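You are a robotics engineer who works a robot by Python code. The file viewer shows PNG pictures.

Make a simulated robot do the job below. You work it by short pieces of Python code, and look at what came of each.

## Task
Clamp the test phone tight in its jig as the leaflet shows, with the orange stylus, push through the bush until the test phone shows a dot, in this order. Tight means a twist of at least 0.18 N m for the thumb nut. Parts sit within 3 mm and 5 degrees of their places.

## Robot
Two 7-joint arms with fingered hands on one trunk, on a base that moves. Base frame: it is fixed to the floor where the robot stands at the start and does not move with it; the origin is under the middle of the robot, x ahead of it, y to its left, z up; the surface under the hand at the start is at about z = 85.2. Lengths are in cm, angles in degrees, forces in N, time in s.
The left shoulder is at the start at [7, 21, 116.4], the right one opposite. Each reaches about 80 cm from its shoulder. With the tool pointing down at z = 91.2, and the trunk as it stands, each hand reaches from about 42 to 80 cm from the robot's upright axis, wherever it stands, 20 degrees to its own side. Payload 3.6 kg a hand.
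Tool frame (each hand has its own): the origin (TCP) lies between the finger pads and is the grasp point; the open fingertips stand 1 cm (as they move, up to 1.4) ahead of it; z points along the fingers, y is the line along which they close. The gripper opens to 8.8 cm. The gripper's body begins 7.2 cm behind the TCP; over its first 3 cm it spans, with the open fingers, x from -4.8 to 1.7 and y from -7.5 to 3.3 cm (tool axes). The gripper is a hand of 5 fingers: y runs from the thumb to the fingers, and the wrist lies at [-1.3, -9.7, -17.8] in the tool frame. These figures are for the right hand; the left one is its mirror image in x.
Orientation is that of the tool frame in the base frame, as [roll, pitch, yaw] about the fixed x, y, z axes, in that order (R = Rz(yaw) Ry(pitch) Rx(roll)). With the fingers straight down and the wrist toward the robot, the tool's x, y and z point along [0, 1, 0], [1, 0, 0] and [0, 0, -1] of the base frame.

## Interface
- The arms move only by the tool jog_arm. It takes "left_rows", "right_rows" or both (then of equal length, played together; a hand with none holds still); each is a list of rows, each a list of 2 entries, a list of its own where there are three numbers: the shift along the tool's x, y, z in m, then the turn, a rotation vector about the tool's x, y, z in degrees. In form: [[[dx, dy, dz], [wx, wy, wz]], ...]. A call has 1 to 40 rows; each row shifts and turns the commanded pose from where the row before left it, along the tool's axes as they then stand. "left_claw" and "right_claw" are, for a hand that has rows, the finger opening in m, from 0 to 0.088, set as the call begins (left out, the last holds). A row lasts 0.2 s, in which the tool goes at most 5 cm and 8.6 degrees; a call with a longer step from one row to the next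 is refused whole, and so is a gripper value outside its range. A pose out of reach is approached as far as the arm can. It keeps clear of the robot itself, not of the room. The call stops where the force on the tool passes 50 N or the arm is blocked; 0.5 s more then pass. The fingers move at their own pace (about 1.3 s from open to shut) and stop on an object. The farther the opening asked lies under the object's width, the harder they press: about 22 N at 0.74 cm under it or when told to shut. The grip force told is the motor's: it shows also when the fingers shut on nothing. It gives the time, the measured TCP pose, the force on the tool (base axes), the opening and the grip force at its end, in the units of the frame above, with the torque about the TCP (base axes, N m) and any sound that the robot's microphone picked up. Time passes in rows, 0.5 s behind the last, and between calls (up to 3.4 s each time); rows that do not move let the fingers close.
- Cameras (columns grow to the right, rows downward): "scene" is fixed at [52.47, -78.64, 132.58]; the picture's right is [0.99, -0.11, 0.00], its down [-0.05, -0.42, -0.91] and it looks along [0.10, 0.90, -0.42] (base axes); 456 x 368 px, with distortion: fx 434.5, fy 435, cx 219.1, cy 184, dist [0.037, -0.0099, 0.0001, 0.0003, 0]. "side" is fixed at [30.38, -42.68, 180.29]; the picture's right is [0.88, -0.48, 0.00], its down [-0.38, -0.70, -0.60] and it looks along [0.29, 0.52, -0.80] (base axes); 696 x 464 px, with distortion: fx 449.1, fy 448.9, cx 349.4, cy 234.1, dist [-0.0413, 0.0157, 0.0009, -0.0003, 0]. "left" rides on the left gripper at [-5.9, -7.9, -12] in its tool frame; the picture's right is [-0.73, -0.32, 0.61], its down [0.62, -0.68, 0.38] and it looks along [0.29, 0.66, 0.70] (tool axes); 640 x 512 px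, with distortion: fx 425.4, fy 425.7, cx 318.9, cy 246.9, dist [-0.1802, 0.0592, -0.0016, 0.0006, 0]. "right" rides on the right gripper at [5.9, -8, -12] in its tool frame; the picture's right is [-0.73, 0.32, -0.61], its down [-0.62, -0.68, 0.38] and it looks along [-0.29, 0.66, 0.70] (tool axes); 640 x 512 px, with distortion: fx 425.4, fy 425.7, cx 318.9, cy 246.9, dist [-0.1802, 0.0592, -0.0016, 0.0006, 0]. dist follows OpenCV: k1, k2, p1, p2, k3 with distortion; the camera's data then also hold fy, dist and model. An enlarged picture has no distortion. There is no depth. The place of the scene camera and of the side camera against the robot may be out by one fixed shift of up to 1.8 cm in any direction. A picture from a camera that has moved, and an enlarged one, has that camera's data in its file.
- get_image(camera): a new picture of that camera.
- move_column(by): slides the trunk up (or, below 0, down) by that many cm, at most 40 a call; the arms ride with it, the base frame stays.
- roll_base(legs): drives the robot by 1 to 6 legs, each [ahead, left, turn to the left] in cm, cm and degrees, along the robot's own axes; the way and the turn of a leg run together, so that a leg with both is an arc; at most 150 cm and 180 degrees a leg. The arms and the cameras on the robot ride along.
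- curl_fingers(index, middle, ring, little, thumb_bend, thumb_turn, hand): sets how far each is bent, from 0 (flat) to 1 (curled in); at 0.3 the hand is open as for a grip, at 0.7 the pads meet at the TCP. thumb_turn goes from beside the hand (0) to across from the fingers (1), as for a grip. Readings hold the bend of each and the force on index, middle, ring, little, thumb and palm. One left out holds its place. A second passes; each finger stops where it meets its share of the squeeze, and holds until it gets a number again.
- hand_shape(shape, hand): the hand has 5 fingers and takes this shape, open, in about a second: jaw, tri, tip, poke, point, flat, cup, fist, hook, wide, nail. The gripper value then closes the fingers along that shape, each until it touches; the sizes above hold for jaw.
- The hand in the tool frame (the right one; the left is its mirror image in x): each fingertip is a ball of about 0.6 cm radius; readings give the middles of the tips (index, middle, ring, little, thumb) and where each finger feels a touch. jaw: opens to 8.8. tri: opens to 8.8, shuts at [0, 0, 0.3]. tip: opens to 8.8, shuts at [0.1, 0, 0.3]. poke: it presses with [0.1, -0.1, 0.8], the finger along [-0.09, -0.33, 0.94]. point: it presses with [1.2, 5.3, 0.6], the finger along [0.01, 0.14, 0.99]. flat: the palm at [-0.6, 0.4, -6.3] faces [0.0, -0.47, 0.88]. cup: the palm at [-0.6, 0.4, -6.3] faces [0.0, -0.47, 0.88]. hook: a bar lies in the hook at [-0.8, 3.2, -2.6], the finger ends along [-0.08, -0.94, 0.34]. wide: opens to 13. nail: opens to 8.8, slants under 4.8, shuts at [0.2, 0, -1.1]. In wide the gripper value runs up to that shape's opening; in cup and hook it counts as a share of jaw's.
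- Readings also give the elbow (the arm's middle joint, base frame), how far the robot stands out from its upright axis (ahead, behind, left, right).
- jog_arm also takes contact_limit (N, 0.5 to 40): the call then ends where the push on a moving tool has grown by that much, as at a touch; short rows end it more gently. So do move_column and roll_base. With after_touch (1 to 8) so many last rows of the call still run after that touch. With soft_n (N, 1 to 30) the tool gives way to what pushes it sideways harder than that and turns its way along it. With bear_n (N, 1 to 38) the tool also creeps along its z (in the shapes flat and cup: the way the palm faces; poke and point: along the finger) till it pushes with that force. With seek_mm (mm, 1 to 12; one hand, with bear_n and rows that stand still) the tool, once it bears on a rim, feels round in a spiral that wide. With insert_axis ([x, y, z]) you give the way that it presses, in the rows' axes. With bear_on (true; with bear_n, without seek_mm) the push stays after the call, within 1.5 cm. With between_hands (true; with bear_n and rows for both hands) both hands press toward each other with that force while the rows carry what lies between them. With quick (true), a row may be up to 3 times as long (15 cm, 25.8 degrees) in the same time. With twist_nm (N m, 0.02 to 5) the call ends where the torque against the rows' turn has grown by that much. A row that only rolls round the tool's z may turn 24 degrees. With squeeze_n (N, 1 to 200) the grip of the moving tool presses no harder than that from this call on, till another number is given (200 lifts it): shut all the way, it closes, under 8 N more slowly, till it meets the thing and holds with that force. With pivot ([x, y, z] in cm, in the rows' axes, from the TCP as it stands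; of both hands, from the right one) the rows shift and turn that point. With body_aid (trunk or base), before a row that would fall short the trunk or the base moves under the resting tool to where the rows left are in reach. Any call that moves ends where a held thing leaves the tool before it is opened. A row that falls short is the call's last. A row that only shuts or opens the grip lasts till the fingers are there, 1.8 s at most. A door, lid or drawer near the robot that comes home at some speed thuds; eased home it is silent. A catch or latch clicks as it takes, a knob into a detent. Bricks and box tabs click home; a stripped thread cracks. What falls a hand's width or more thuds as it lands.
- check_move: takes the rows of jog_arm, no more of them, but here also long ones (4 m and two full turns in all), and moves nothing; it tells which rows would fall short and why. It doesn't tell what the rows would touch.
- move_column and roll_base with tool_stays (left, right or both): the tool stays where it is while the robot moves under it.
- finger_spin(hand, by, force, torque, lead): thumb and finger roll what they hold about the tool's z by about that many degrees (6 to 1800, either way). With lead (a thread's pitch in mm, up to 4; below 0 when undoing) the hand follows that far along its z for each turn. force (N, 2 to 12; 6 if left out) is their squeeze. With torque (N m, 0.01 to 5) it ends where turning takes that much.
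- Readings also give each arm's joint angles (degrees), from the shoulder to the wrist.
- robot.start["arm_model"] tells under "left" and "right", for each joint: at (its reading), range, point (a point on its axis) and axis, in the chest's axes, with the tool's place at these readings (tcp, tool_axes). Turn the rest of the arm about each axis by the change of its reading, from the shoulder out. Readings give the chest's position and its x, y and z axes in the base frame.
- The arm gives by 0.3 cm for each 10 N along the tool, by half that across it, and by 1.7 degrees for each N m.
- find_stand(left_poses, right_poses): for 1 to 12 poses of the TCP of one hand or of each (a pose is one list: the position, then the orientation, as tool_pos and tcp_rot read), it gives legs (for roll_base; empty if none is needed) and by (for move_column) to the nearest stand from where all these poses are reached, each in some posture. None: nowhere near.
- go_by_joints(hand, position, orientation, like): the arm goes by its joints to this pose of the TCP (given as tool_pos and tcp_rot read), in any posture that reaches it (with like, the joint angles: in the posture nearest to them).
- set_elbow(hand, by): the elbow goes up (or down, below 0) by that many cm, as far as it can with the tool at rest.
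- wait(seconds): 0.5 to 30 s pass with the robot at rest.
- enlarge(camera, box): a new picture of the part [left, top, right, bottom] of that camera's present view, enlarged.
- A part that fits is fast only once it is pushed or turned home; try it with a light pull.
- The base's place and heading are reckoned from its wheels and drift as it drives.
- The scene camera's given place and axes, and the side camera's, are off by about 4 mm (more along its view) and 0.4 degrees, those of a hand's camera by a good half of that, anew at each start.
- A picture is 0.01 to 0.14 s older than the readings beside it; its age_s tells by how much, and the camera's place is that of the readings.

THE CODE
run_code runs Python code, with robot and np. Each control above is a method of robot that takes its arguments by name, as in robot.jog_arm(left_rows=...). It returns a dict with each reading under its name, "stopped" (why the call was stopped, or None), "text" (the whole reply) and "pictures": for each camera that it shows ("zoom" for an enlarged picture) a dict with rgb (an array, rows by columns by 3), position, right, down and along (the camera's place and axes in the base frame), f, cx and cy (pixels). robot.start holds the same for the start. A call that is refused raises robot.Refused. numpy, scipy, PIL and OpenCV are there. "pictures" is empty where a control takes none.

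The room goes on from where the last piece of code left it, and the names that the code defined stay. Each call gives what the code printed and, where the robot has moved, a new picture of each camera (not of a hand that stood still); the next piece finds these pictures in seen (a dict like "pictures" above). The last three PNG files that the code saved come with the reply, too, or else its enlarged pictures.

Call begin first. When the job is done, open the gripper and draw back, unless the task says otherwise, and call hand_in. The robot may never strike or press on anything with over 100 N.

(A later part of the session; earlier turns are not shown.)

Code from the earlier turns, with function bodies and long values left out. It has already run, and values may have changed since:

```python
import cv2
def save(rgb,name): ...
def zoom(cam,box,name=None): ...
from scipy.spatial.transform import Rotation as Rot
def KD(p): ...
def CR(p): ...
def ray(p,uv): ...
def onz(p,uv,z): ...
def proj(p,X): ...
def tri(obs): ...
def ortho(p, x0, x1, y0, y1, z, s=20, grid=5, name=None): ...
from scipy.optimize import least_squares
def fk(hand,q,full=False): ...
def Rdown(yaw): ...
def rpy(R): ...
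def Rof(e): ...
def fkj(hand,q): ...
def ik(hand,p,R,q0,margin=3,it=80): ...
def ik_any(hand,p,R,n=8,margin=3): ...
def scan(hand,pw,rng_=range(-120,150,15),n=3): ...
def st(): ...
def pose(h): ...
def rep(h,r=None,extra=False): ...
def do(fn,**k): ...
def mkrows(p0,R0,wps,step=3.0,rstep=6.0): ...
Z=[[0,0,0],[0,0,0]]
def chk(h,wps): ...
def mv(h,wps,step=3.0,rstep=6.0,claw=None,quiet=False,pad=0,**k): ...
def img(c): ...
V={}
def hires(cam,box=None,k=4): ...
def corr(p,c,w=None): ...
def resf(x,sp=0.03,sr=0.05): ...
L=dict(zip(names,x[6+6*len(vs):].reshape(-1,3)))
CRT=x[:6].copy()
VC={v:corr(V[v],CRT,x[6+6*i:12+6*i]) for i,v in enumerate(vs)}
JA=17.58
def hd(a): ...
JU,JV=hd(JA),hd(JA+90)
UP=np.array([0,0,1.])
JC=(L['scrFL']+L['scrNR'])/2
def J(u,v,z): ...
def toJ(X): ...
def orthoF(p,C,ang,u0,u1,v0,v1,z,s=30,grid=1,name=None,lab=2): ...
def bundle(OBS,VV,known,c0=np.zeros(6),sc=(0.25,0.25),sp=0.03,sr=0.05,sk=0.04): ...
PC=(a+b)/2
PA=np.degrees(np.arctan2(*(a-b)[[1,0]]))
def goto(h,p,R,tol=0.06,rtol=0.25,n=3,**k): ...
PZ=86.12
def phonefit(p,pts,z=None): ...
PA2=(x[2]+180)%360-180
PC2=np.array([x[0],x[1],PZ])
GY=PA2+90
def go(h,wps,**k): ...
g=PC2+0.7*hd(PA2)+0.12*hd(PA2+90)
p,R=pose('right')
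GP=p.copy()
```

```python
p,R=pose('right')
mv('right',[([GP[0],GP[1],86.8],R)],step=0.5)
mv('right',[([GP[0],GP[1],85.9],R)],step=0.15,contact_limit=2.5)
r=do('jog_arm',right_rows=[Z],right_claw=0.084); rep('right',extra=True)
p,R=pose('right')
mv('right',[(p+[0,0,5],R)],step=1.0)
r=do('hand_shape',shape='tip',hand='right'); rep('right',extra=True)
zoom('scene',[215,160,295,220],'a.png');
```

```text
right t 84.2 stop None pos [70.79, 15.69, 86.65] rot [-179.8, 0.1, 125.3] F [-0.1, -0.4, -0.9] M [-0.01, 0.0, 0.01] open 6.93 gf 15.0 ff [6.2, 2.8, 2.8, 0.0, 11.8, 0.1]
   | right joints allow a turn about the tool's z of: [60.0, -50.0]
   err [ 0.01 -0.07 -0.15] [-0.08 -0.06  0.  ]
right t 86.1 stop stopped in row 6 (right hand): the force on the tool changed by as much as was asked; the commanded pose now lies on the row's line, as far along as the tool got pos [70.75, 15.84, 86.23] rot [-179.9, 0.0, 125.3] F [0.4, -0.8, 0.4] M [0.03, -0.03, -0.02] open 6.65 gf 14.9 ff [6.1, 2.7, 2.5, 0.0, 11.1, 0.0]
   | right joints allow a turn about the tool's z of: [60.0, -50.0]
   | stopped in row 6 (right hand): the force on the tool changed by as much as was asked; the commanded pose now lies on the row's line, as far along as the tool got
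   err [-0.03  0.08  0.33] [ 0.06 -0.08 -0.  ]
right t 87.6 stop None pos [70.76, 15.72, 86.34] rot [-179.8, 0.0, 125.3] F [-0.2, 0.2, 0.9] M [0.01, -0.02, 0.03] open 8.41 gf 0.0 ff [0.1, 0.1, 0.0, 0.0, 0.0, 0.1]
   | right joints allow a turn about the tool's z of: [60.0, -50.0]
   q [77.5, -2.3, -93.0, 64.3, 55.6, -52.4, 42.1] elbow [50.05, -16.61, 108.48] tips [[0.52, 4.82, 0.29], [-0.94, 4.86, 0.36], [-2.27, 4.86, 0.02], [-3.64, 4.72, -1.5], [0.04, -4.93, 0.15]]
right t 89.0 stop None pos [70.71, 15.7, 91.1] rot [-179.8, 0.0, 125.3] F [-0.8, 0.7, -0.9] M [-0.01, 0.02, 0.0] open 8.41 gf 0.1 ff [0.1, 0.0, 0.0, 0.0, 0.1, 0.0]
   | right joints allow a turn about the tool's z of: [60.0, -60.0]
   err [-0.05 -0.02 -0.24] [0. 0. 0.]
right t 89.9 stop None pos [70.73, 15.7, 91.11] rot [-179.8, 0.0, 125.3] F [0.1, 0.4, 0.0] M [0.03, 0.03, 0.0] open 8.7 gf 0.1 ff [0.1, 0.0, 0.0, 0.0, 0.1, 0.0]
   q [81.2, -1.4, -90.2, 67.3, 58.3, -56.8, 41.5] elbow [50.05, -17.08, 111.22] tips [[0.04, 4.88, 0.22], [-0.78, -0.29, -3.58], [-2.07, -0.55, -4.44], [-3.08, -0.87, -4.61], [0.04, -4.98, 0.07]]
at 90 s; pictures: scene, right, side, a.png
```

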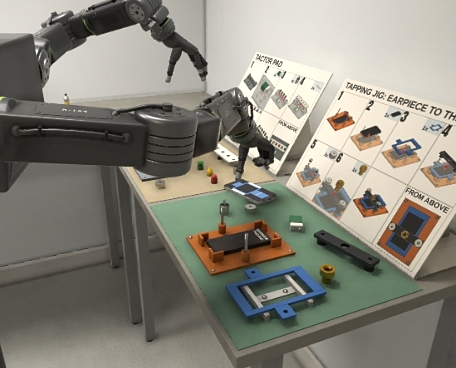

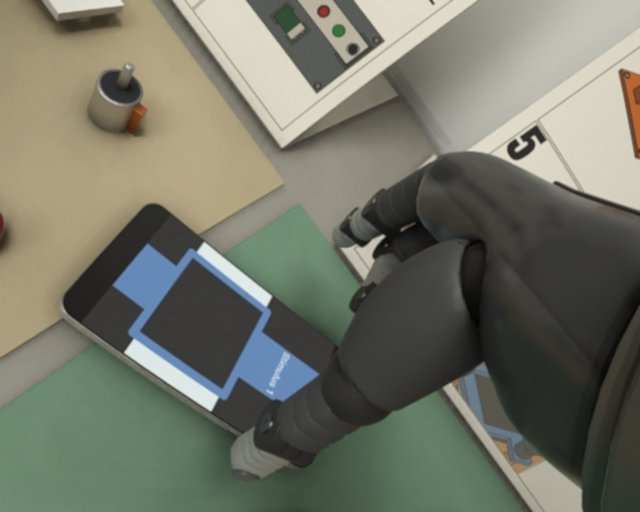

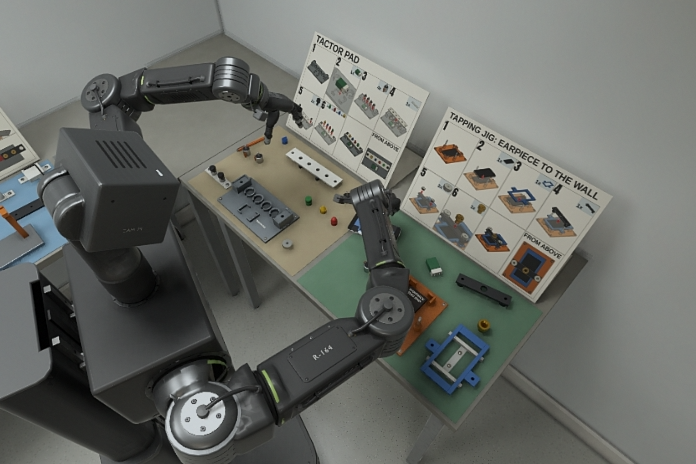

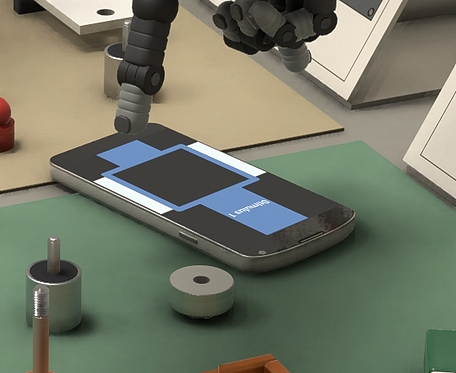

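```python
V['r7']=hires('right',[0,200,400,512],k=3); VC['r7']=corr(V['r7'],CRT)
orthoF(VC['r7'],PC2,PA2,-8,8,-6,6,PZ,s=50,name='a.png');
# side wall of the phone from the earlier view r5, to place the keys
def wall(p,C,ang,v,u0,u1,z0,z1,s=70):
    us=np.arange(u0,u1,1/s); zs=np.arange(z1,z0,-1/s); Zz,U=np.meshgrid(zs,us,indexing='ij')
    X=np.array([C[0],C[1],0])+U.reshape(-1,1)*hd(ang)+v*hd(ang+90)+Zz.reshape(-1,1)*UP
    uv=proj(p,X).astype(np.float32); im=cv2.remap(p['rgb'],uv[:,0].reshape(U.shape),uv[:,1].reshape(U.shape),cv2.INTER_CUBIC)
    im=np.clip(im*2.0,0,255).astype(np.uint8)
    for u in range(int(u0),int(u1)+1): x=int((u-u0)*s); cv2.line(im,(x,0),(x,12),(255,0,0),1); cv2.putText(im,str(u),(x+2,24),0,0.5,(255,0,0),1)
    return im
save(np.vstack([wall(VC[v],PC,PA,3.4,-3,7,84.6,87) for v in ('r5','r1')]),'b.png')
```

```text
at 90 s; pictures: a.png, b.png
```

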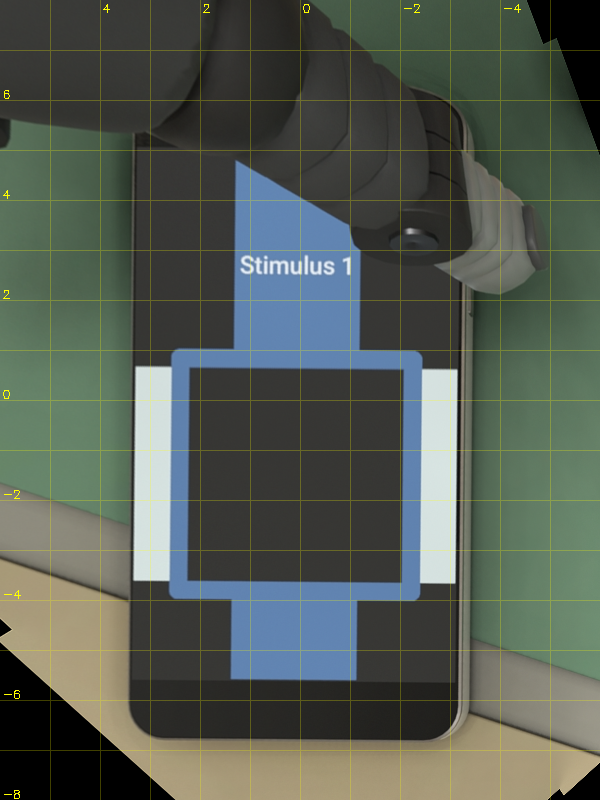

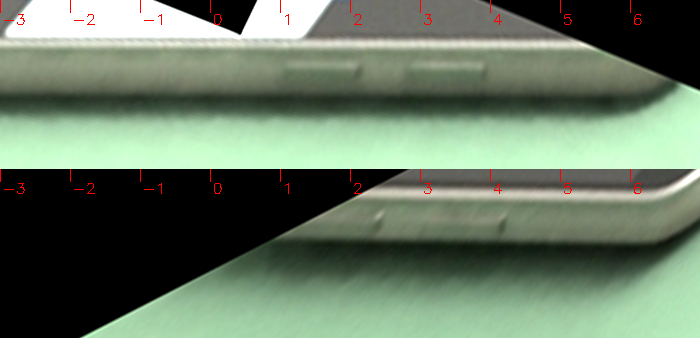

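```python
PA3=PA2-0.45; GY=PA3+90
g=PC2-0.27*hd(PA2)+0.09*hd(PA2+90)
r=do('jog_arm',right_rows=[Z],right_claw=0.082); rep('right',extra=True)
goto('right',[g[0],g[1],87.3],Rdown(GY),step=0.7,contact_limit=4)
mv('right',[([g[0],g[1],85.7],Rdown(GY))],step=0.15,contact_limit=2.5)
pp=corr(img('right'),CRT); im=orthoF(pp,PC2,PA2,-8,8,-6,6,PZ,s=40,name='a.png')
p,R=pose('right'); print('tips in phone frame',[((p+R@np.array(t)-PC2)@np.array([hd(PA2),hd(PA2+90),UP]).T) for t in np.array(st()['right_fingertips'])[[0,4]]])
zoom('scene',[215,160,295,220],'b.png');
```

```text
right t 90.7 stop None pos [70.73, 15.7, 91.1] rot [-179.8, 0.0, 125.3] F [-0.1, 0.3, 0.2] M [0.04, -0.01, 0.02] open 7.95 gf 0.1 ff [0.0, 0.0, 0.1, 0.0, 0.1, 0.1]
   | right joints allow a turn about the tool's z of: [60.0, -60.0]
   q [81.2, -1.4, -90.2, 67.3, 58.3, -56.8, 41.4] elbow [50.05, -17.08, 111.22] tips [[0.07, 4.51, 0.28], [-0.77, -0.38, -4.04], [-2.07, -0.62, -4.72], [-3.1, -0.57, -5.07], [0.0, -4.77, 0.22]]
right t 94.6 stop None pos [70.42, 16.85, 87.15] rot [-179.9, 0.3, 125.4] F [-0.7, -0.4, -0.4] M [-0.01, 0.0, 0.0] open 7.95 gf 0.0 ff [0.0, 0.0, 0.0, 0.0, 0.0, 0.1]
   | right joints allow a turn about the tool's z of: [50.0, -50.0]
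   err [ 0.1   0.15 -0.15] [-0.3  -0.09  0.14]
right t 97.4 stop stopped in row 10 (right hand): the force on the tool changed by as much as was asked; the commanded pose now lies on the row's line, as far along as the tool got pos [70.32, 16.61, 86.09] rot [179.9, 0.0, 125.5] F [0.1, 0.6, 1.6] M [-0.01, 0.04, 0.0] open 8.01 gf 0.1 ff [0.5, 0.0, 0.0, 0.0, 0.5, 0.0]
   | right joints allow a turn about the tool's z of: [50.0, -50.0]
   | stopped in row 10 (right hand): the force on the tool changed by as much as was asked; the commanded pose now lies on the row's line, as far along as the tool got
   err [-0.   -0.09  0.39] [ 0.06 -0.08  0.24]
tips in phone frame [array([-0.15,  4.62, -0.36]), array([-0.21, -4.73, -0.26])]
at 97 s; pictures: scene, right, side, a.png, b.png
```

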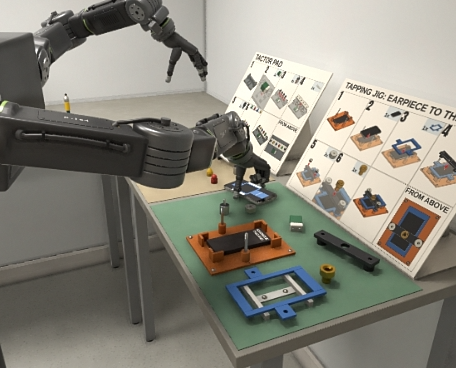

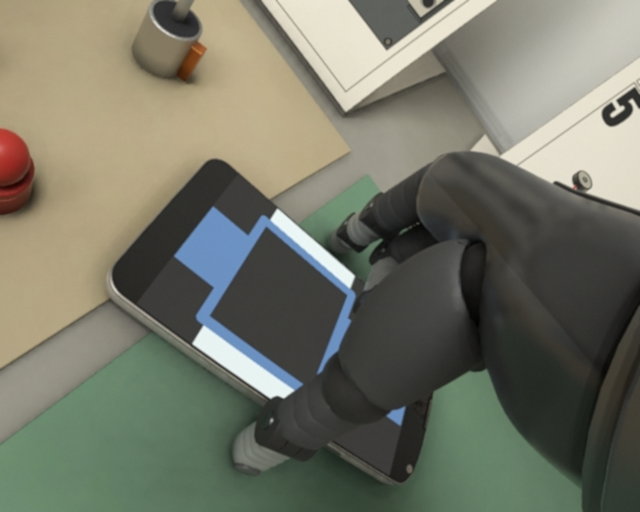

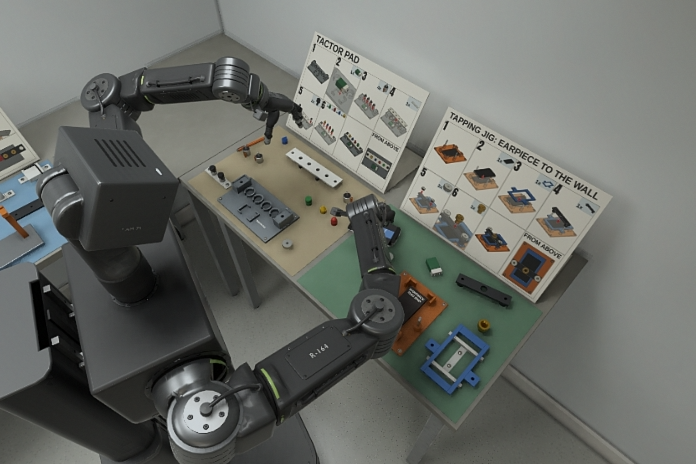

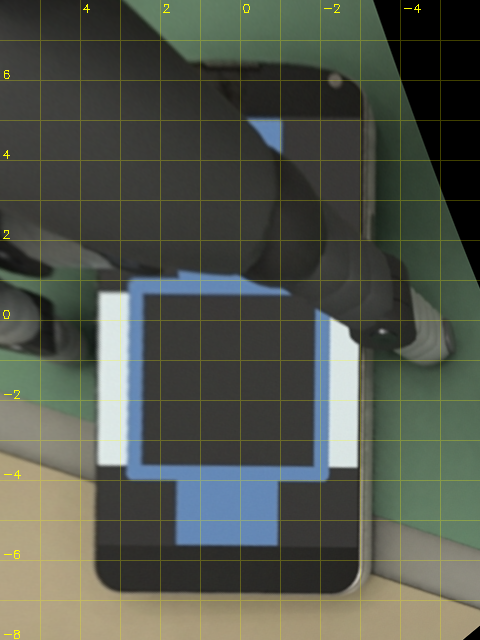

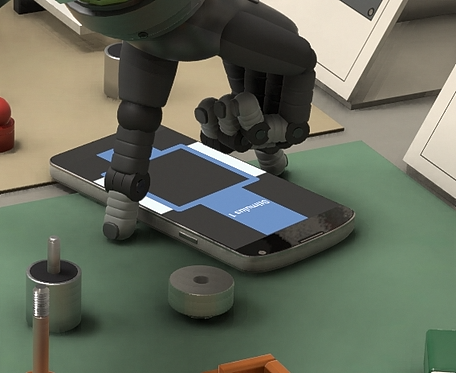

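```python
def rel(h,dw,rot=(0,0,0),n=1,pad=0,**k):
    # shift in base axes (cm), turn about base axes (deg), relative to the commanded pose
    p,R=pose(h); rows=[]; rv=R.T@np.array(rot,float)/n
    for i in range(n):
        rows.append([(R.T@np.array(dw,float)/100/n).tolist(),rv.tolist()]); R=R@Rot.from_rotvec(np.radians(rv)).as_matrix()
    r=do('jog_arm',**{h+'_rows':rows+[Z]*pad},**k); rep(h); return r
rel('right',0.12*UP-0.1*hd(PA2)+0.2*hd(PA2+90))
r=do('jog_arm',right_rows=[Z],right_claw=0.055,squeeze_n=14); rep('right',extra=True)
if 'click' not in r['text']:
    r=do('jog_arm',right_rows=[Z]*3); rep('right'); GP=pose('right')[0]
    rel('right',2*UP,n=5,pad=3); rep('right',extra=True)
zoom('scene',[215,160,295,220],'b.png');
```

```text
right t 98.2 stop None pos [70.5, 16.72, 86.11] rot [179.9, 0.0, 125.5] F [0.9, 0.0, -0.2] M [-0.01, -0.01, -0.01] open 7.85 gf 0.0 ff [0.0, 0.0, 0.0, 0.0, 0.0, 0.0]
   | right joints allow a turn about the tool's z of: [50.0, -50.0]
right t 99.5 stop None pos [70.41, 16.88, 86.18] rot [179.9, 0.0, 125.5] F [-0.8, 0.8, 1.6] M [0.05, -0.04, 0.0] open 6.81 gf 14.1 ff [13.1, 0.0, 0.1, 0.1, 12.2, 0.0]
   | right joints allow a turn about the tool's z of: [50.0, -50.0]
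   q [76.2, -4.4, -93.2, 61.9, 54.4, -51.6, 42.3] elbow [49.5, -15.57, 108.74] tips [[-0.01, 3.65, 0.35], [-0.74, -0.26, -4.59], [-2.16, -0.57, -5.09], [-2.98, -0.62, -5.57], [-0.01, -3.74, 0.33]]
right t 100.2 stop None pos [70.41, 16.88, 86.18] rot [179.9, 0.0, 125.5] F [-0.3, 1.3, 2.2] M [0.02, -0.02, 0.0] open 6.81 gf 13.9 ff [13.1, 0.0, 0.0, 0.0, 12.3, 0.0]
   | right joints allow a turn about the tool's z of: [50.0, -50.0]
right t 101.9 stop None pos [70.37, 16.83, 88.25] rot [179.9, 0.0, 125.5] F [0.0, 0.2, -1.5] M [-0.01, -0.01, 0.0] open 6.8 gf 14.0 ff [11.7, 0.0, 0.1, 0.0, 11.6, 0.0]
   | right joints allow a turn about the tool's z of: [50.0, -50.0]
right t 101.9 stop None pos [70.37, 16.83, 88.25] rot [179.9, 0.0, 125.5] F [0.0, 0.2, -1.5] M [-0.01, -0.01, 0.0] open 6.8 gf 14.0 ff [11.7, 0.0, 0.1, 0.0, 11.6, 0.0]
   | right joints allow a turn about the tool's z of: [50.0, -50.0]
   q [77.9, -3.8, -91.9, 63.9, 55.3, -53.9, 42.5] elbow [49.73, -15.8, 109.45] tips [[-0.01, 3.65, 0.35], [-0.68, -0.2, -4.99], [-2.09, -0.49, -5.37], [-3.11, -0.41, -5.79], [-0.01, -3.74, 0.33]]
at 102 s; pictures: scene, right, side, b.png
```

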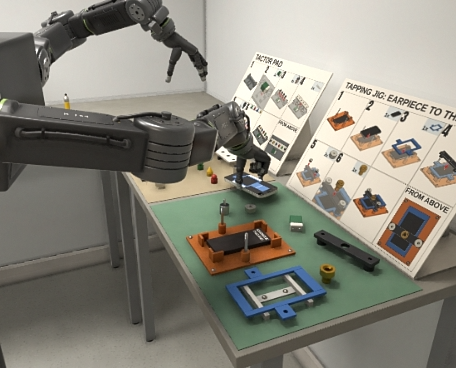

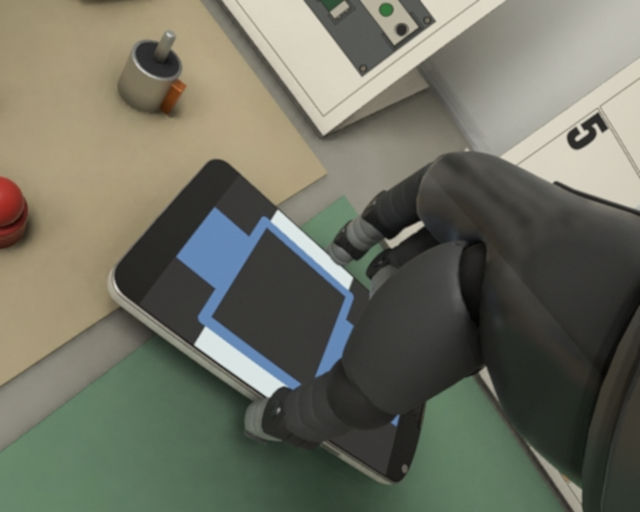

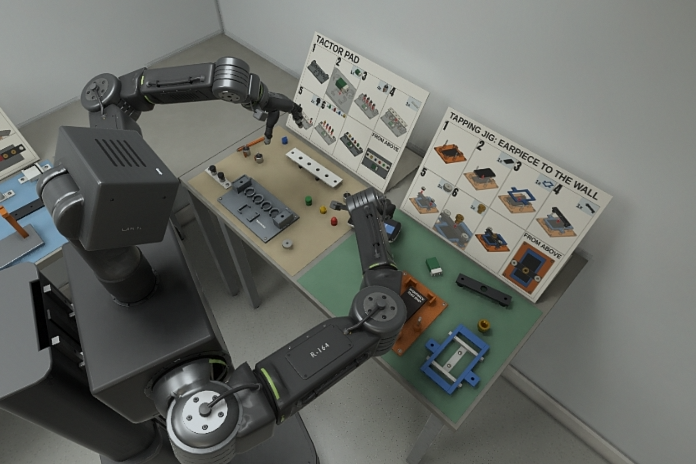

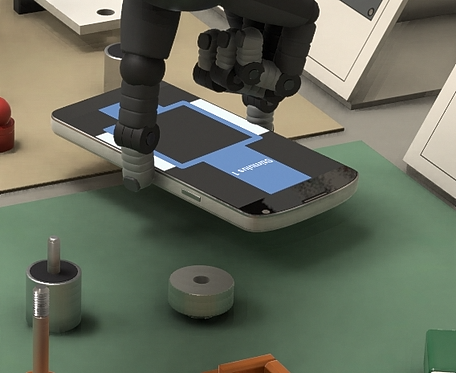

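```python
p,R=pose('right')
go('right',[([p[0],p[1],95.5],R),([66,3,95.5],Rdown(65)),(J(-0.15,0,95.5),Rdown(JA+90))],step=1.5,rstep=4)
goto('right',J(-0.15,0,90.5),Rdown(JA+90),step=0.6,contact_limit=4); rep('right',extra=True)
V['r8']=hires('right',[0,60,440,512],k=3); VC['r8']=corr(V['r8'],CRT); save(V['r8']['rgb'],'a.png')
zoom('scene',[180,190,300,285],'b.png');
```

```text
right t 107.7 stop None pos [63.54, -7.01, 95.35] rot [179.7, 0.0, -162.5] F [0.4, -0.6, -0.6] M [-0.02, 0.04, -0.01] open 6.76 gf 13.6 ff [11.7, 0.0, 0.0, 0.0, 11.7, 0.1]
   | right joints allow a turn about the tool's z of: [200.0, -30.0]
   err [-0.2   0.06 -0.15] [ 0.29  0.09 -0.08]
right t 112.1 stop None pos [63.71, -7.04, 90.43] rot [-179.9, 0.1, -162.5] F [-0.4, -0.2, -1.3] M [0.02, -0.01, 0.0] open 6.76 gf 14.1 ff [11.7, 0.1, 0.1, 0.0, 11.7, 0.1]
   | right joints allow a turn about the tool's z of: [200.0, -40.0]
   err [-0.03  0.03 -0.07] [-0.07 -0.13 -0.08]
right t 112.1 stop None pos [63.71, -7.04, 90.43] rot [-179.9, 0.1, -162.5] F [-0.4, -0.2, -1.3] M [0.02, -0.01, 0.0] open 6.76 gf 14.1 ff [11.7, 0.1, 0.1, 0.0, 11.7, 0.1]
   | right joints allow a turn about the tool's z of: [200.0, -40.0]
   q [78.0, 35.0, -85.4, 83.9, 113.7, -68.7, -65.9] elbow [46.33, -35.98, 110.63] tips [[-0.01, 3.65, 0.35], [-0.68, -0.2, -4.99], [-2.09, -0.49, -5.37], [-3.11, -0.41, -5.79], [-0.01, -3.74, 0.33]]
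at 112 s; pictures: scene, right, side, a.png, b.png
```

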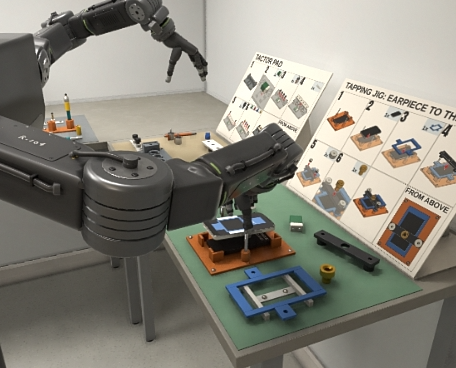

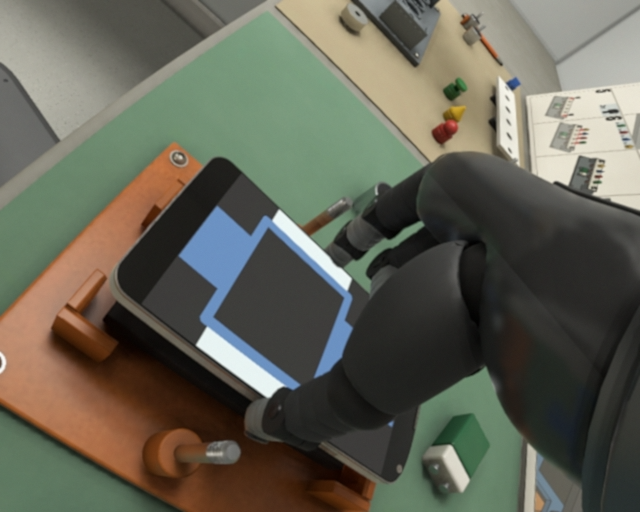

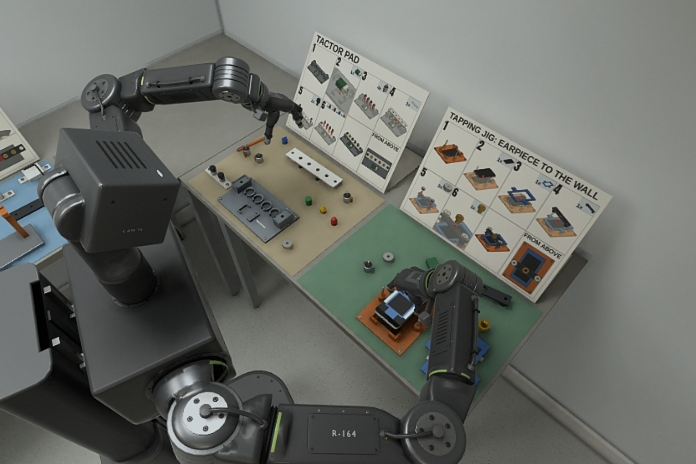

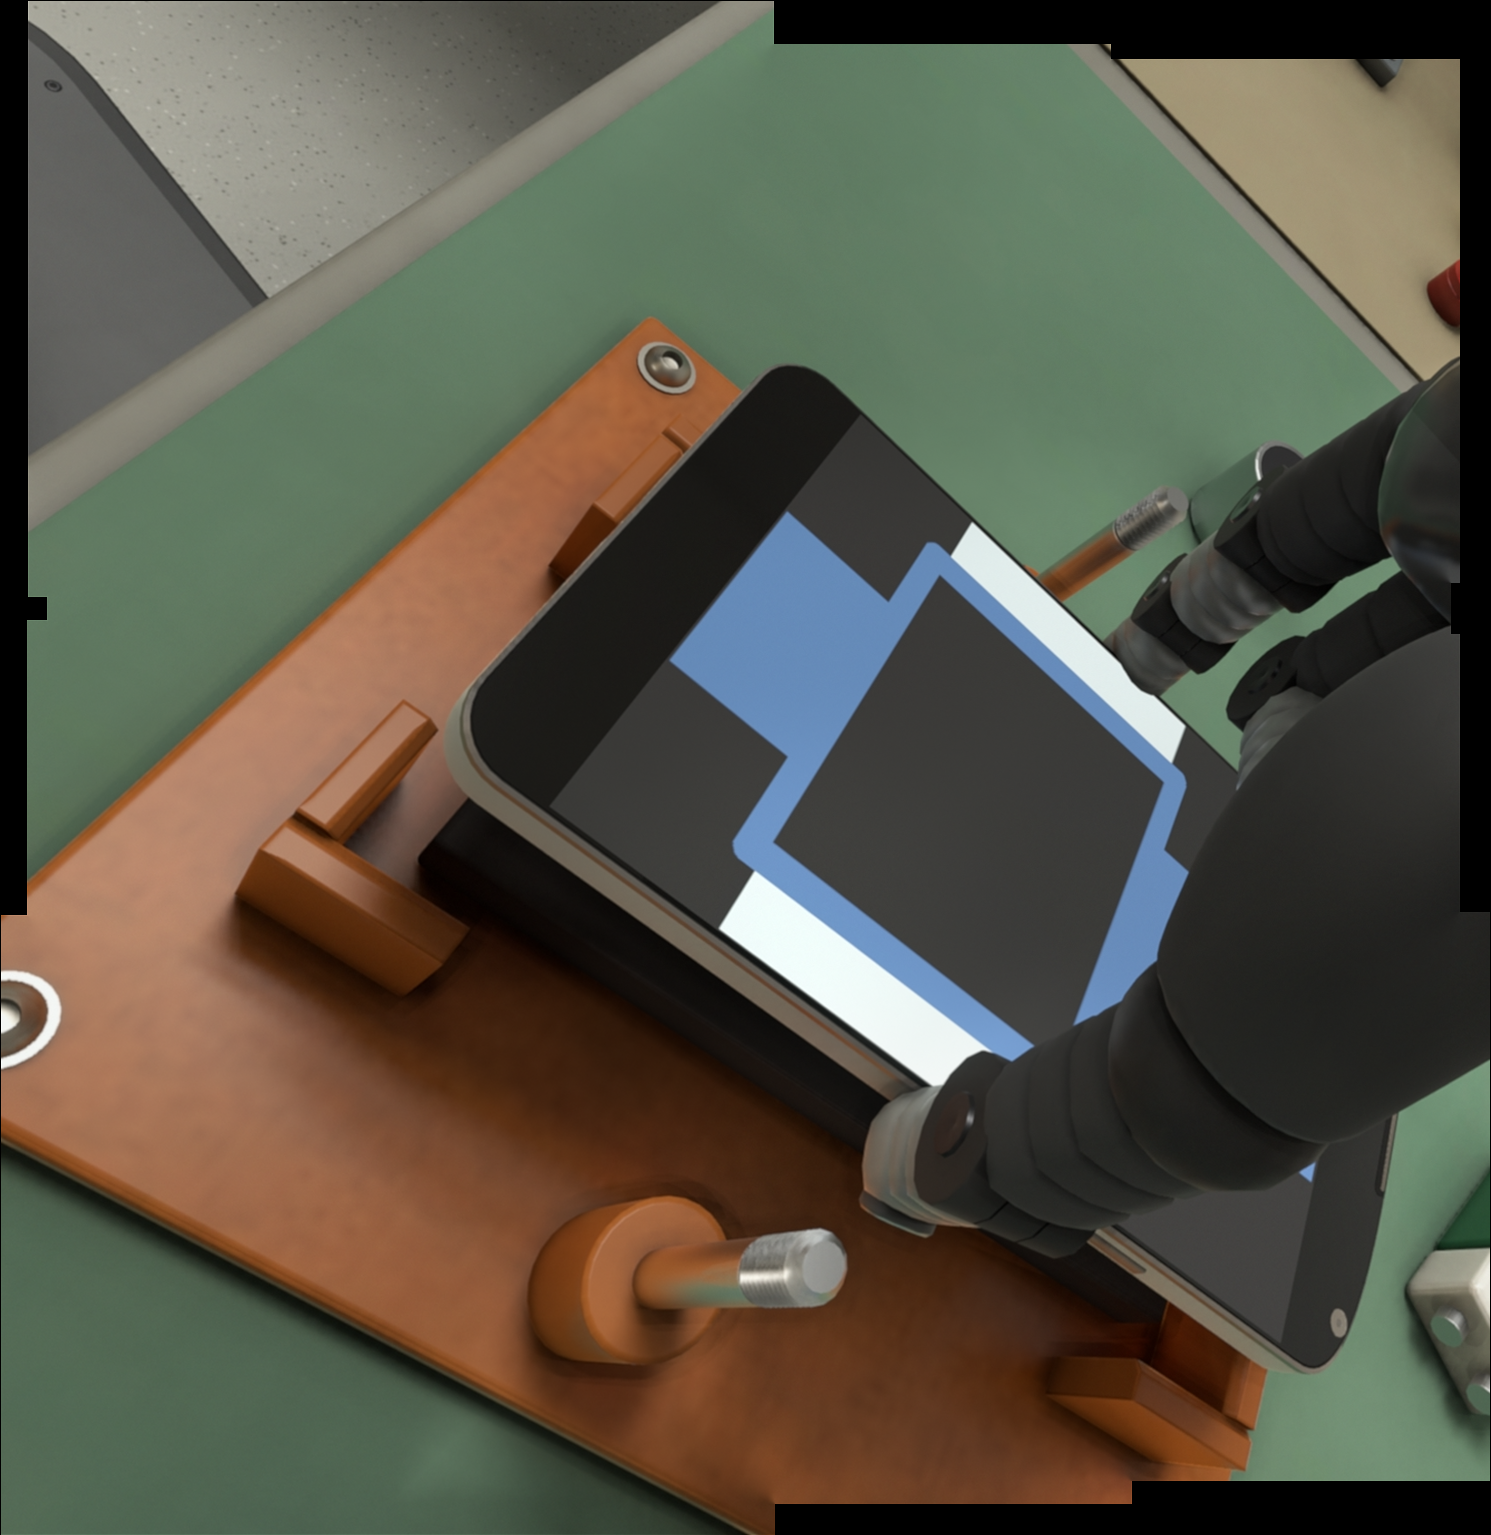

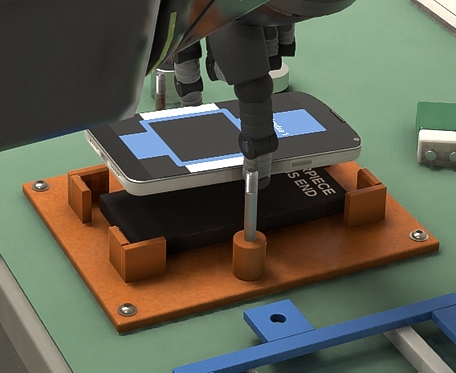

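```python
L['scrNL']=J(-8.01,6.0,86.02); L['bossR']=J(-1.3,-5.4,87.97); L['bossL']=J(-1.3,5.4,87.97)
print('scrNL check',toJ(onz(VC['r2'],(498,406),86.02)))
def localize(p,obs,LM=None,sp=0.25,sr=0.3):
    LM=LM or L; ns=list(obs); X=np.array([LM[n] for n in ns]); U=np.array([obs[n] for n in ns],float)
    f=lambda w: np.r_[(proj(corr(p,np.zeros(6),w),X)-U).ravel()/2.0,w[:3]/sp,w[3:]/sr]
    s=least_squares(f,np.zeros(6)); print('cam shift (jig axes)',s.x[:3]@np.array([JU,JV,UP]).T,'rot',s.x[3:],'px',2*s.fun[:-6]); return corr(p,np.zeros(6),s.x)
def fit6(p,M,obs,x0,sig=(5,5,5,30,30,30)):
    # M: model points (u,v,w); pose: jig-frame origin (u,v,z) and turns about u,v,z
    ns=list(obs); m=np.array([M[n] for n in ns],float); U=np.array([obs[n] for n in ns],float); B=np.array([JU,JV,UP])
    def W(x): return JC+(x[:3]+Rot.from_rotvec(np.radians(x[3:])).apply(m))@B
    f=lambda x: np.r_[(proj(p,W(x))-U).ravel()/1.5,(x-x0)/np.array(sig)]
    s=least_squares(f,np.array(x0,float)); print('pose u,v,z',s.x[:3],'turn u,v,z',s.x[3:],'px',1.5*s.fun[:-6]); return s.x
PM={'bBL':(-5.41,1.255,0),'bBR':(-5.41,-1.255,0),'cam':(6.16,-2.56,0),'sqTL':(0.83,2.145,0),'sqTR':(0.83,-2.145,0),'sqBL':(-3.45,2.145,0),'sqBR':(-3.45,-2.145,0),'wBL':(-3.45,3.23,0),'wBR':(-3.45,-3.23,0),'wTL':(0.83,3.23,0)}
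q=localize(VC['r8'],dict(scrNL=(667,367),studL=(1174,503),studR=(823,1267),scrNR=(4,1019),bossR=(658,1279)))
ob=dict(bBL=(787,512),bBR=(670,660),cam=(1339,1323),sqTL=(1163,783),sqBL=(940,575),sqBR=(774,843),wBL=(972,522),wBR=(719,929),wTL=(1185,727))
x=fit6(q,PM,ob,[0,0,90.4,0,0,0])
orthoF(q,JC,JA,-9,9,-7,7,x[2],s=45,name='a.png');
```

```text
scrNL check [-7.97  6.   86.02]
cam shift (jig axes) [-0.1   0.07  0.15] rot [-0.06 -0.24  0.12] px [-0.68  1.39  1.11  0.34 -1.85 -0.26 -1.57 -0.03  3.64 -0.92]
pose u,v,z [-0.03  0.06 90.68] turn u,v,z [-1.03  3.82 -0.07] px [ 0.26 -0.58 -0.21 -0.16 -0.04 -0.39  0.75  0.67 -0.53  0.31 -0.36 -0.81  0.22  0.6   0.23  0.75 -0.23 -0.32]
at 112 s; pictures: a.png
```

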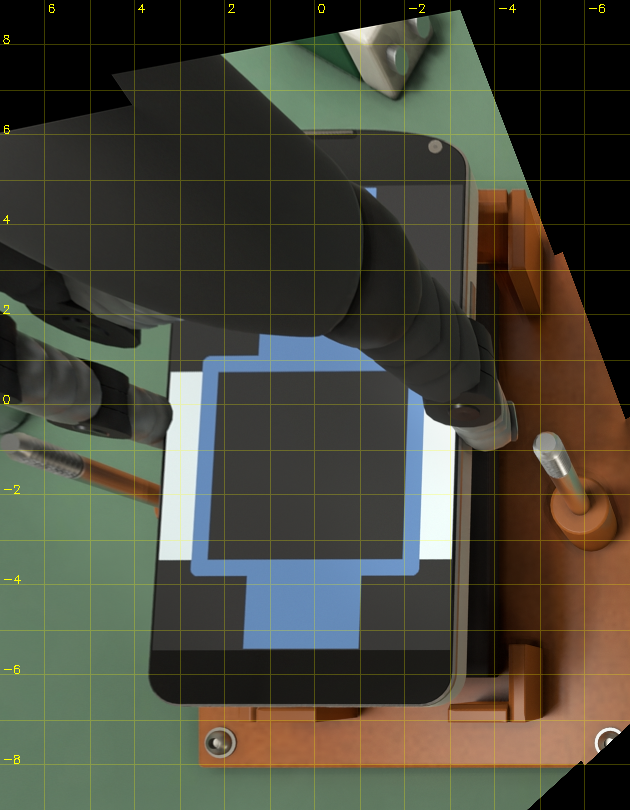

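```python
rel('right',-1.2*UP+0.03*JU-0.06*JV,n=4,contact_limit=2.5)
rel('right',-2.0*UP,n=16,contact_limit=2.5); rep('right',extra=True)
V['r9']=hires('right',[0,60,440,512],k=3); VC['r9']=corr(V['r9'],CRT); save(V['r9']['rgb'],'a.png')
zoom('scene',[180,200,300,285],'b.png');
```

```text
right t 113.3 stop None pos [63.83, -7.15, 89.38] rot [-179.9, 0.0, -162.5] F [-0.2, 0.5, -0.9] M [0.0, 0.03, 0.02] open 6.76 gf 14.4 ff [11.6, 0.1, 0.0, 0.0, 11.7, 0.0]
   | right joints allow a turn about the tool's z of: [210.0, -40.0]
right t 116.9 stop stopped in row 16 (right hand): the force on the tool changed by as much as was asked; the commanded pose now lies on the row's line, as far along as the tool got pos [63.96, -7.07, 87.75] rot [-179.9, 0.1, -162.6] F [0.4, -0.5, -0.3] M [0.02, -0.02, -0.02] open 6.69 gf 13.7 ff [11.8, 0.0, 0.1, 0.0, 12.0, 0.0]
   | right joints allow a turn about the tool's z of: [210.0, -40.0]
   | stopped in row 16 (right hand): the force on the tool changed by as much as was asked; the commanded pose now lies on the row's line, as far along as the tool got
right t 116.9 stop stopped in row 16 (right hand): the force on the tool changed by as much as was asked; the commanded pose now lies on the row's line, as far along as the tool got pos [63.96, -7.07, 87.75] rot [-179.9, 0.1, -162.6] F [0.4, -0.5, -0.3] M [0.02, -0.02, -0.02] open 6.69 gf 13.7 ff [11.8, 0.0, 0.1, 0.0, 12.0, 0.0]
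   | right joints allow a turn about the tool's z of: [210.0, -40.0]
   | stopped in row 16 (right hand): the force on the tool changed by as much as was asked; the commanded pose now lies on the row's line, as far along as the tool got
   q [74.9, 34.1, -85.6, 81.9, 112.3, -67.1, -68.2] elbow [45.82, -35.57, 109.26] tips [[-0.01, 3.65, 0.35], [-0.68, -0.2, -4.99], [-2.05, -0.37, -5.47], [-3.11, -0.5, -5.89], [-0.01, -3.74, 0.33]]
at 117 s; pictures: scene, right, side, a.png, b.png
```

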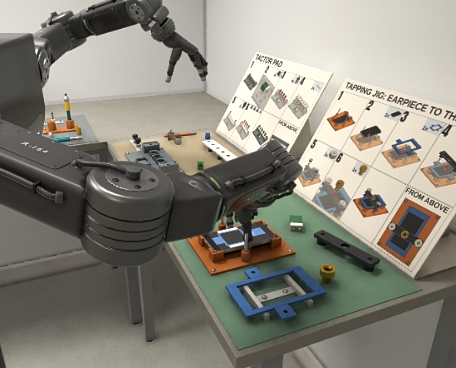

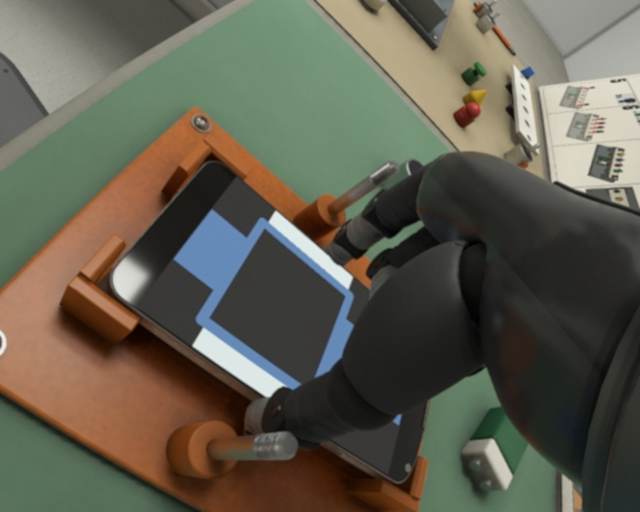

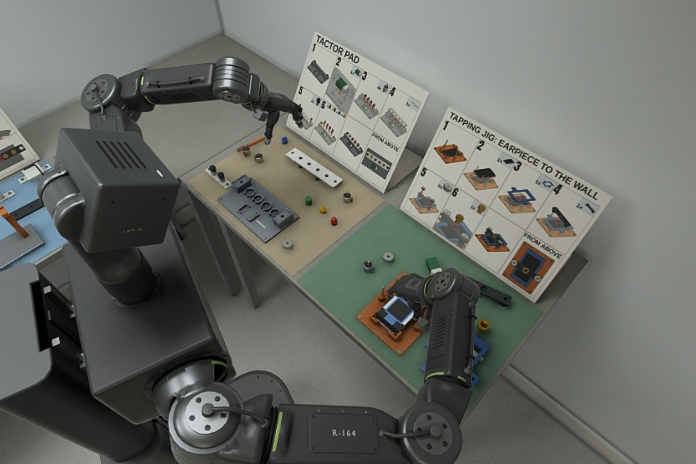

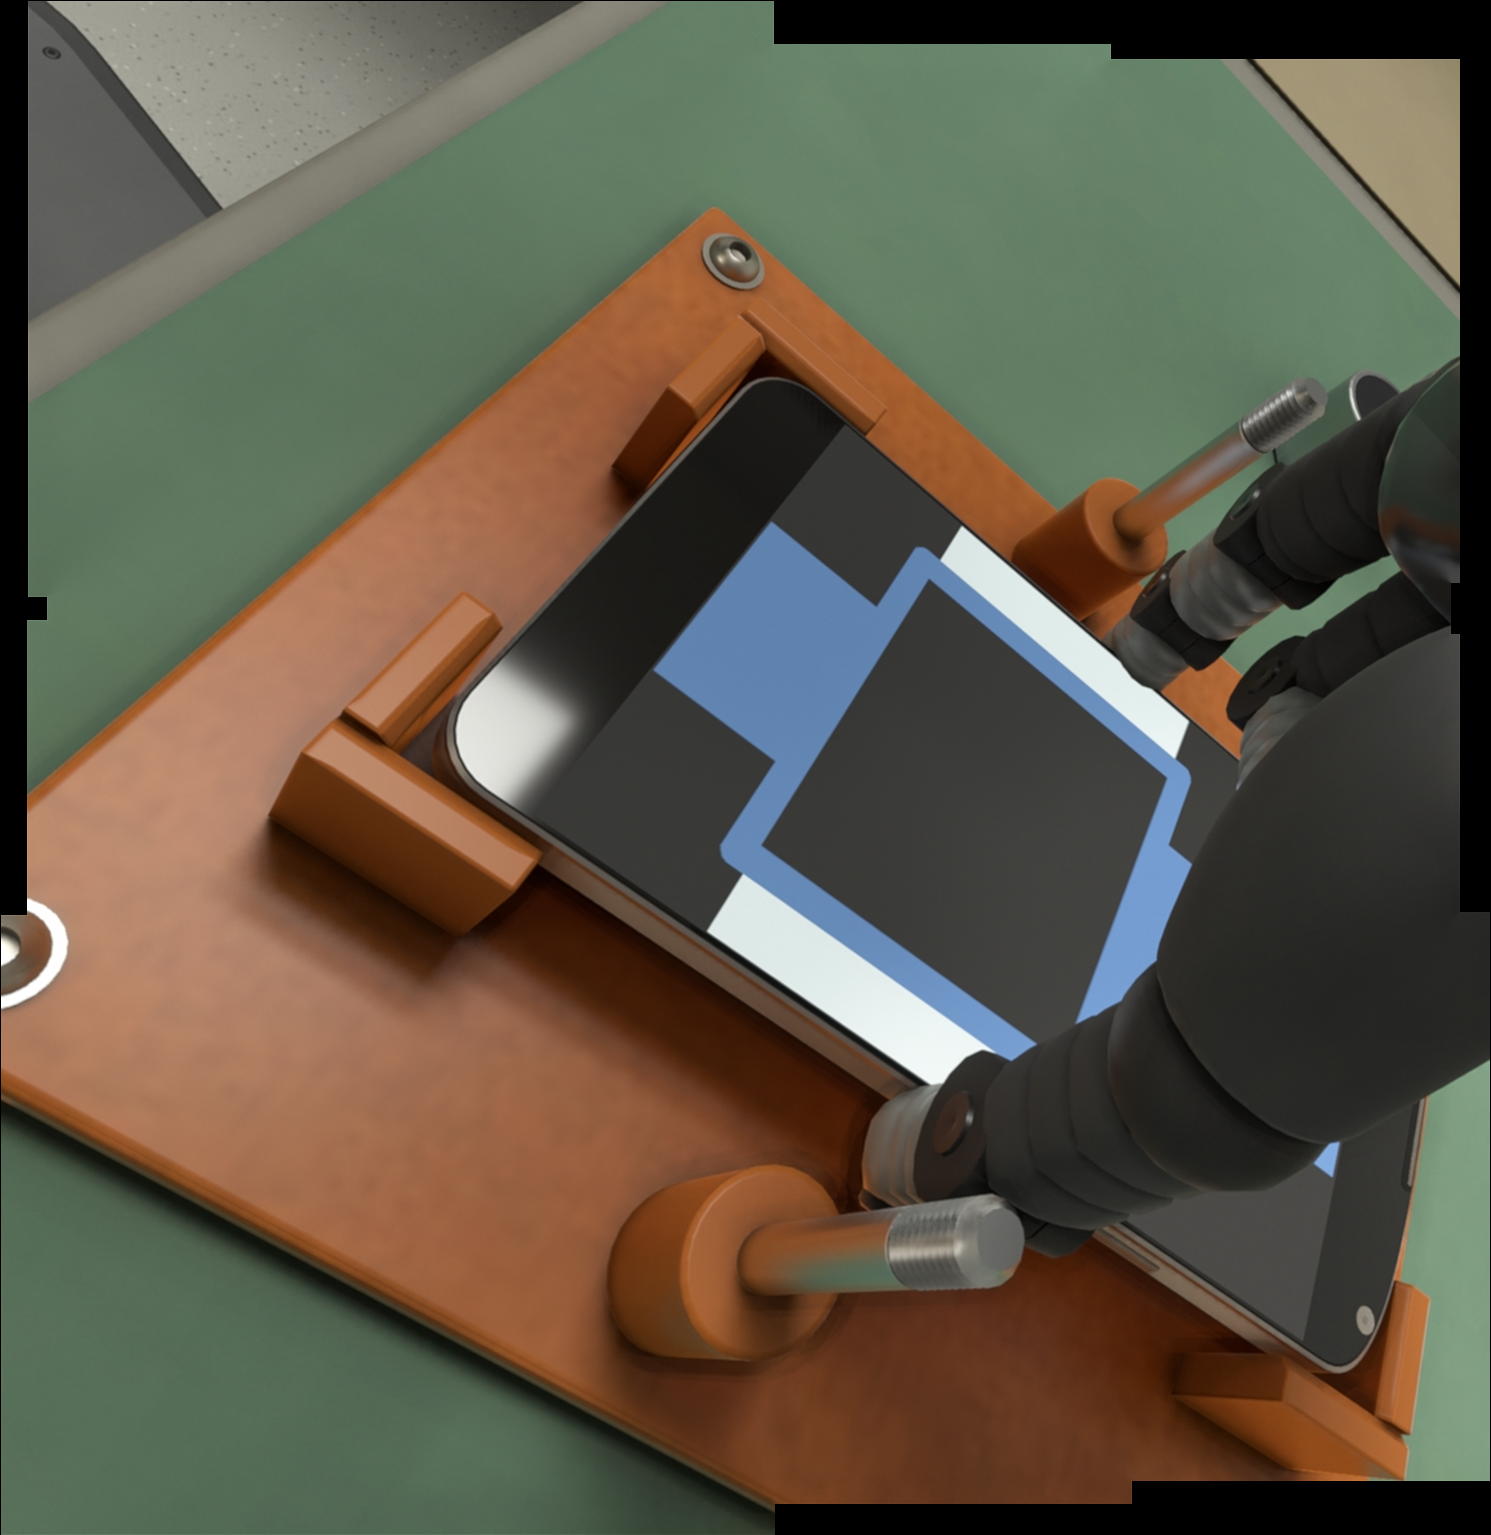

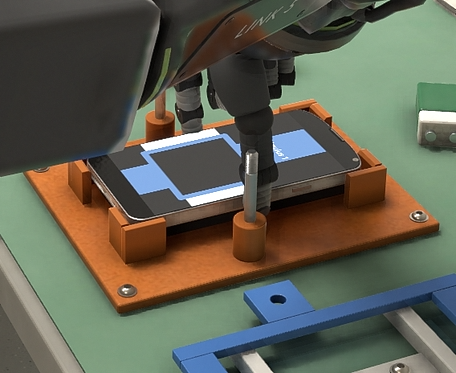

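```python
q=localize(VC['r9'],dict(scrNL=(733,261),studL=(1313,398),studR=(999,1238),scrNR=(8,953),bossR=(765,1262),bossL=(1128,526)))
x=fit6(q,PM,dict(bBL=(771,521),bBR=(654,669),cam=(1365,1320),sqTL=(1167,778),sqBL=(929,579),sqBR=(762,846),wBL=(962,526),wBR=(707,931),wTL=(1189,721)),[0,0,87.8,0,0,0])
r=do('jog_arm',right_rows=[Z],right_claw=0.075); rep('right',extra=True)
rel('right',7*UP,n=10,contact_limit=5)
go('right',[([68,-14,102],Rdown(JA+90))])
V['r10']=hires('right',[0,60,400,512],k=3); VC['r10']=corr(V['r10'],CRT); save(V['r10']['rgb'],'a.png')
zoom('scene',[180,200,300,285],'b.png');
```

```text
cam shift (jig axes) [-0.2   0.04  0.18] rot [-0.13 -0.32  0.09] px [ 0.44  2.22 -0.32  0.05 -2.55  1.2  -3.33  0.01  6.28 -3.8   0.96  1.1 ]
pose u,v,z [ 0.   -0.03 88.  ] turn u,v,z [-0.66 -0.23 -0.1 ] px [ 0.53  0.08 -0.37  0.09  0.24 -0.54  0.29  0.69  0.03 -0.32 -0.36 -1.1   0.23 -0.12 -0.03  0.85 -0.47  0.42]
right t 118.3 stop None pos [63.95, -7.07, 87.77] rot [-179.9, 0.1, -162.5] F [0.2, 0.6, 0.5] M [-0.01, 0.0, -0.01] open 7.71 gf 0.0 ff [0.0, 0.0, 0.0, 0.0, 0.0, 0.1]
   | right joints allow a turn about the tool's z of: [210.0, -40.0]
   q [75.0, 34.1, -85.6, 81.9, 112.3, -67.1, -68.2] elbow [45.82, -35.57, 109.26] tips [[-0.07, 4.32, 0.41], [-0.68, -0.33, -4.1], [-2.15, -0.37, -4.85], [-3.08, -0.73, -5.49], [0.02, -4.44, 0.28]]
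right t 121.6 stop None pos [63.79, -7.19, 94.71] rot [-179.8, 0.1, -162.6] F [-0.6, -0.1, -0.2] M [0.0, 0.0, 0.0] open 7.73 gf 0.1 ff [0.0, 0.1, 0.0, 0.1, 0.0, 0.1]
   | right joints allow a turn about the tool's z of: [200.0, -30.0]
right t 122.9 stop None pos [68.1, -14.03, 102.19] rot [-180.0, 0.1, -162.5] F [0.2, -0.4, -0.9] M [0.0, -0.02, 0.0] open 7.73 gf 0.0 ff [0.0, 0.1, 0.0, 0.0, 0.0, 0.0]
   | right joints allow a turn about the tool's z of: [190.0, -10.0]
   err [ 0.1  -0.03  0.19] [ 0.03 -0.1  -0.08]
at 123 s; pictures: scene, right, side, a.png, b.png
```

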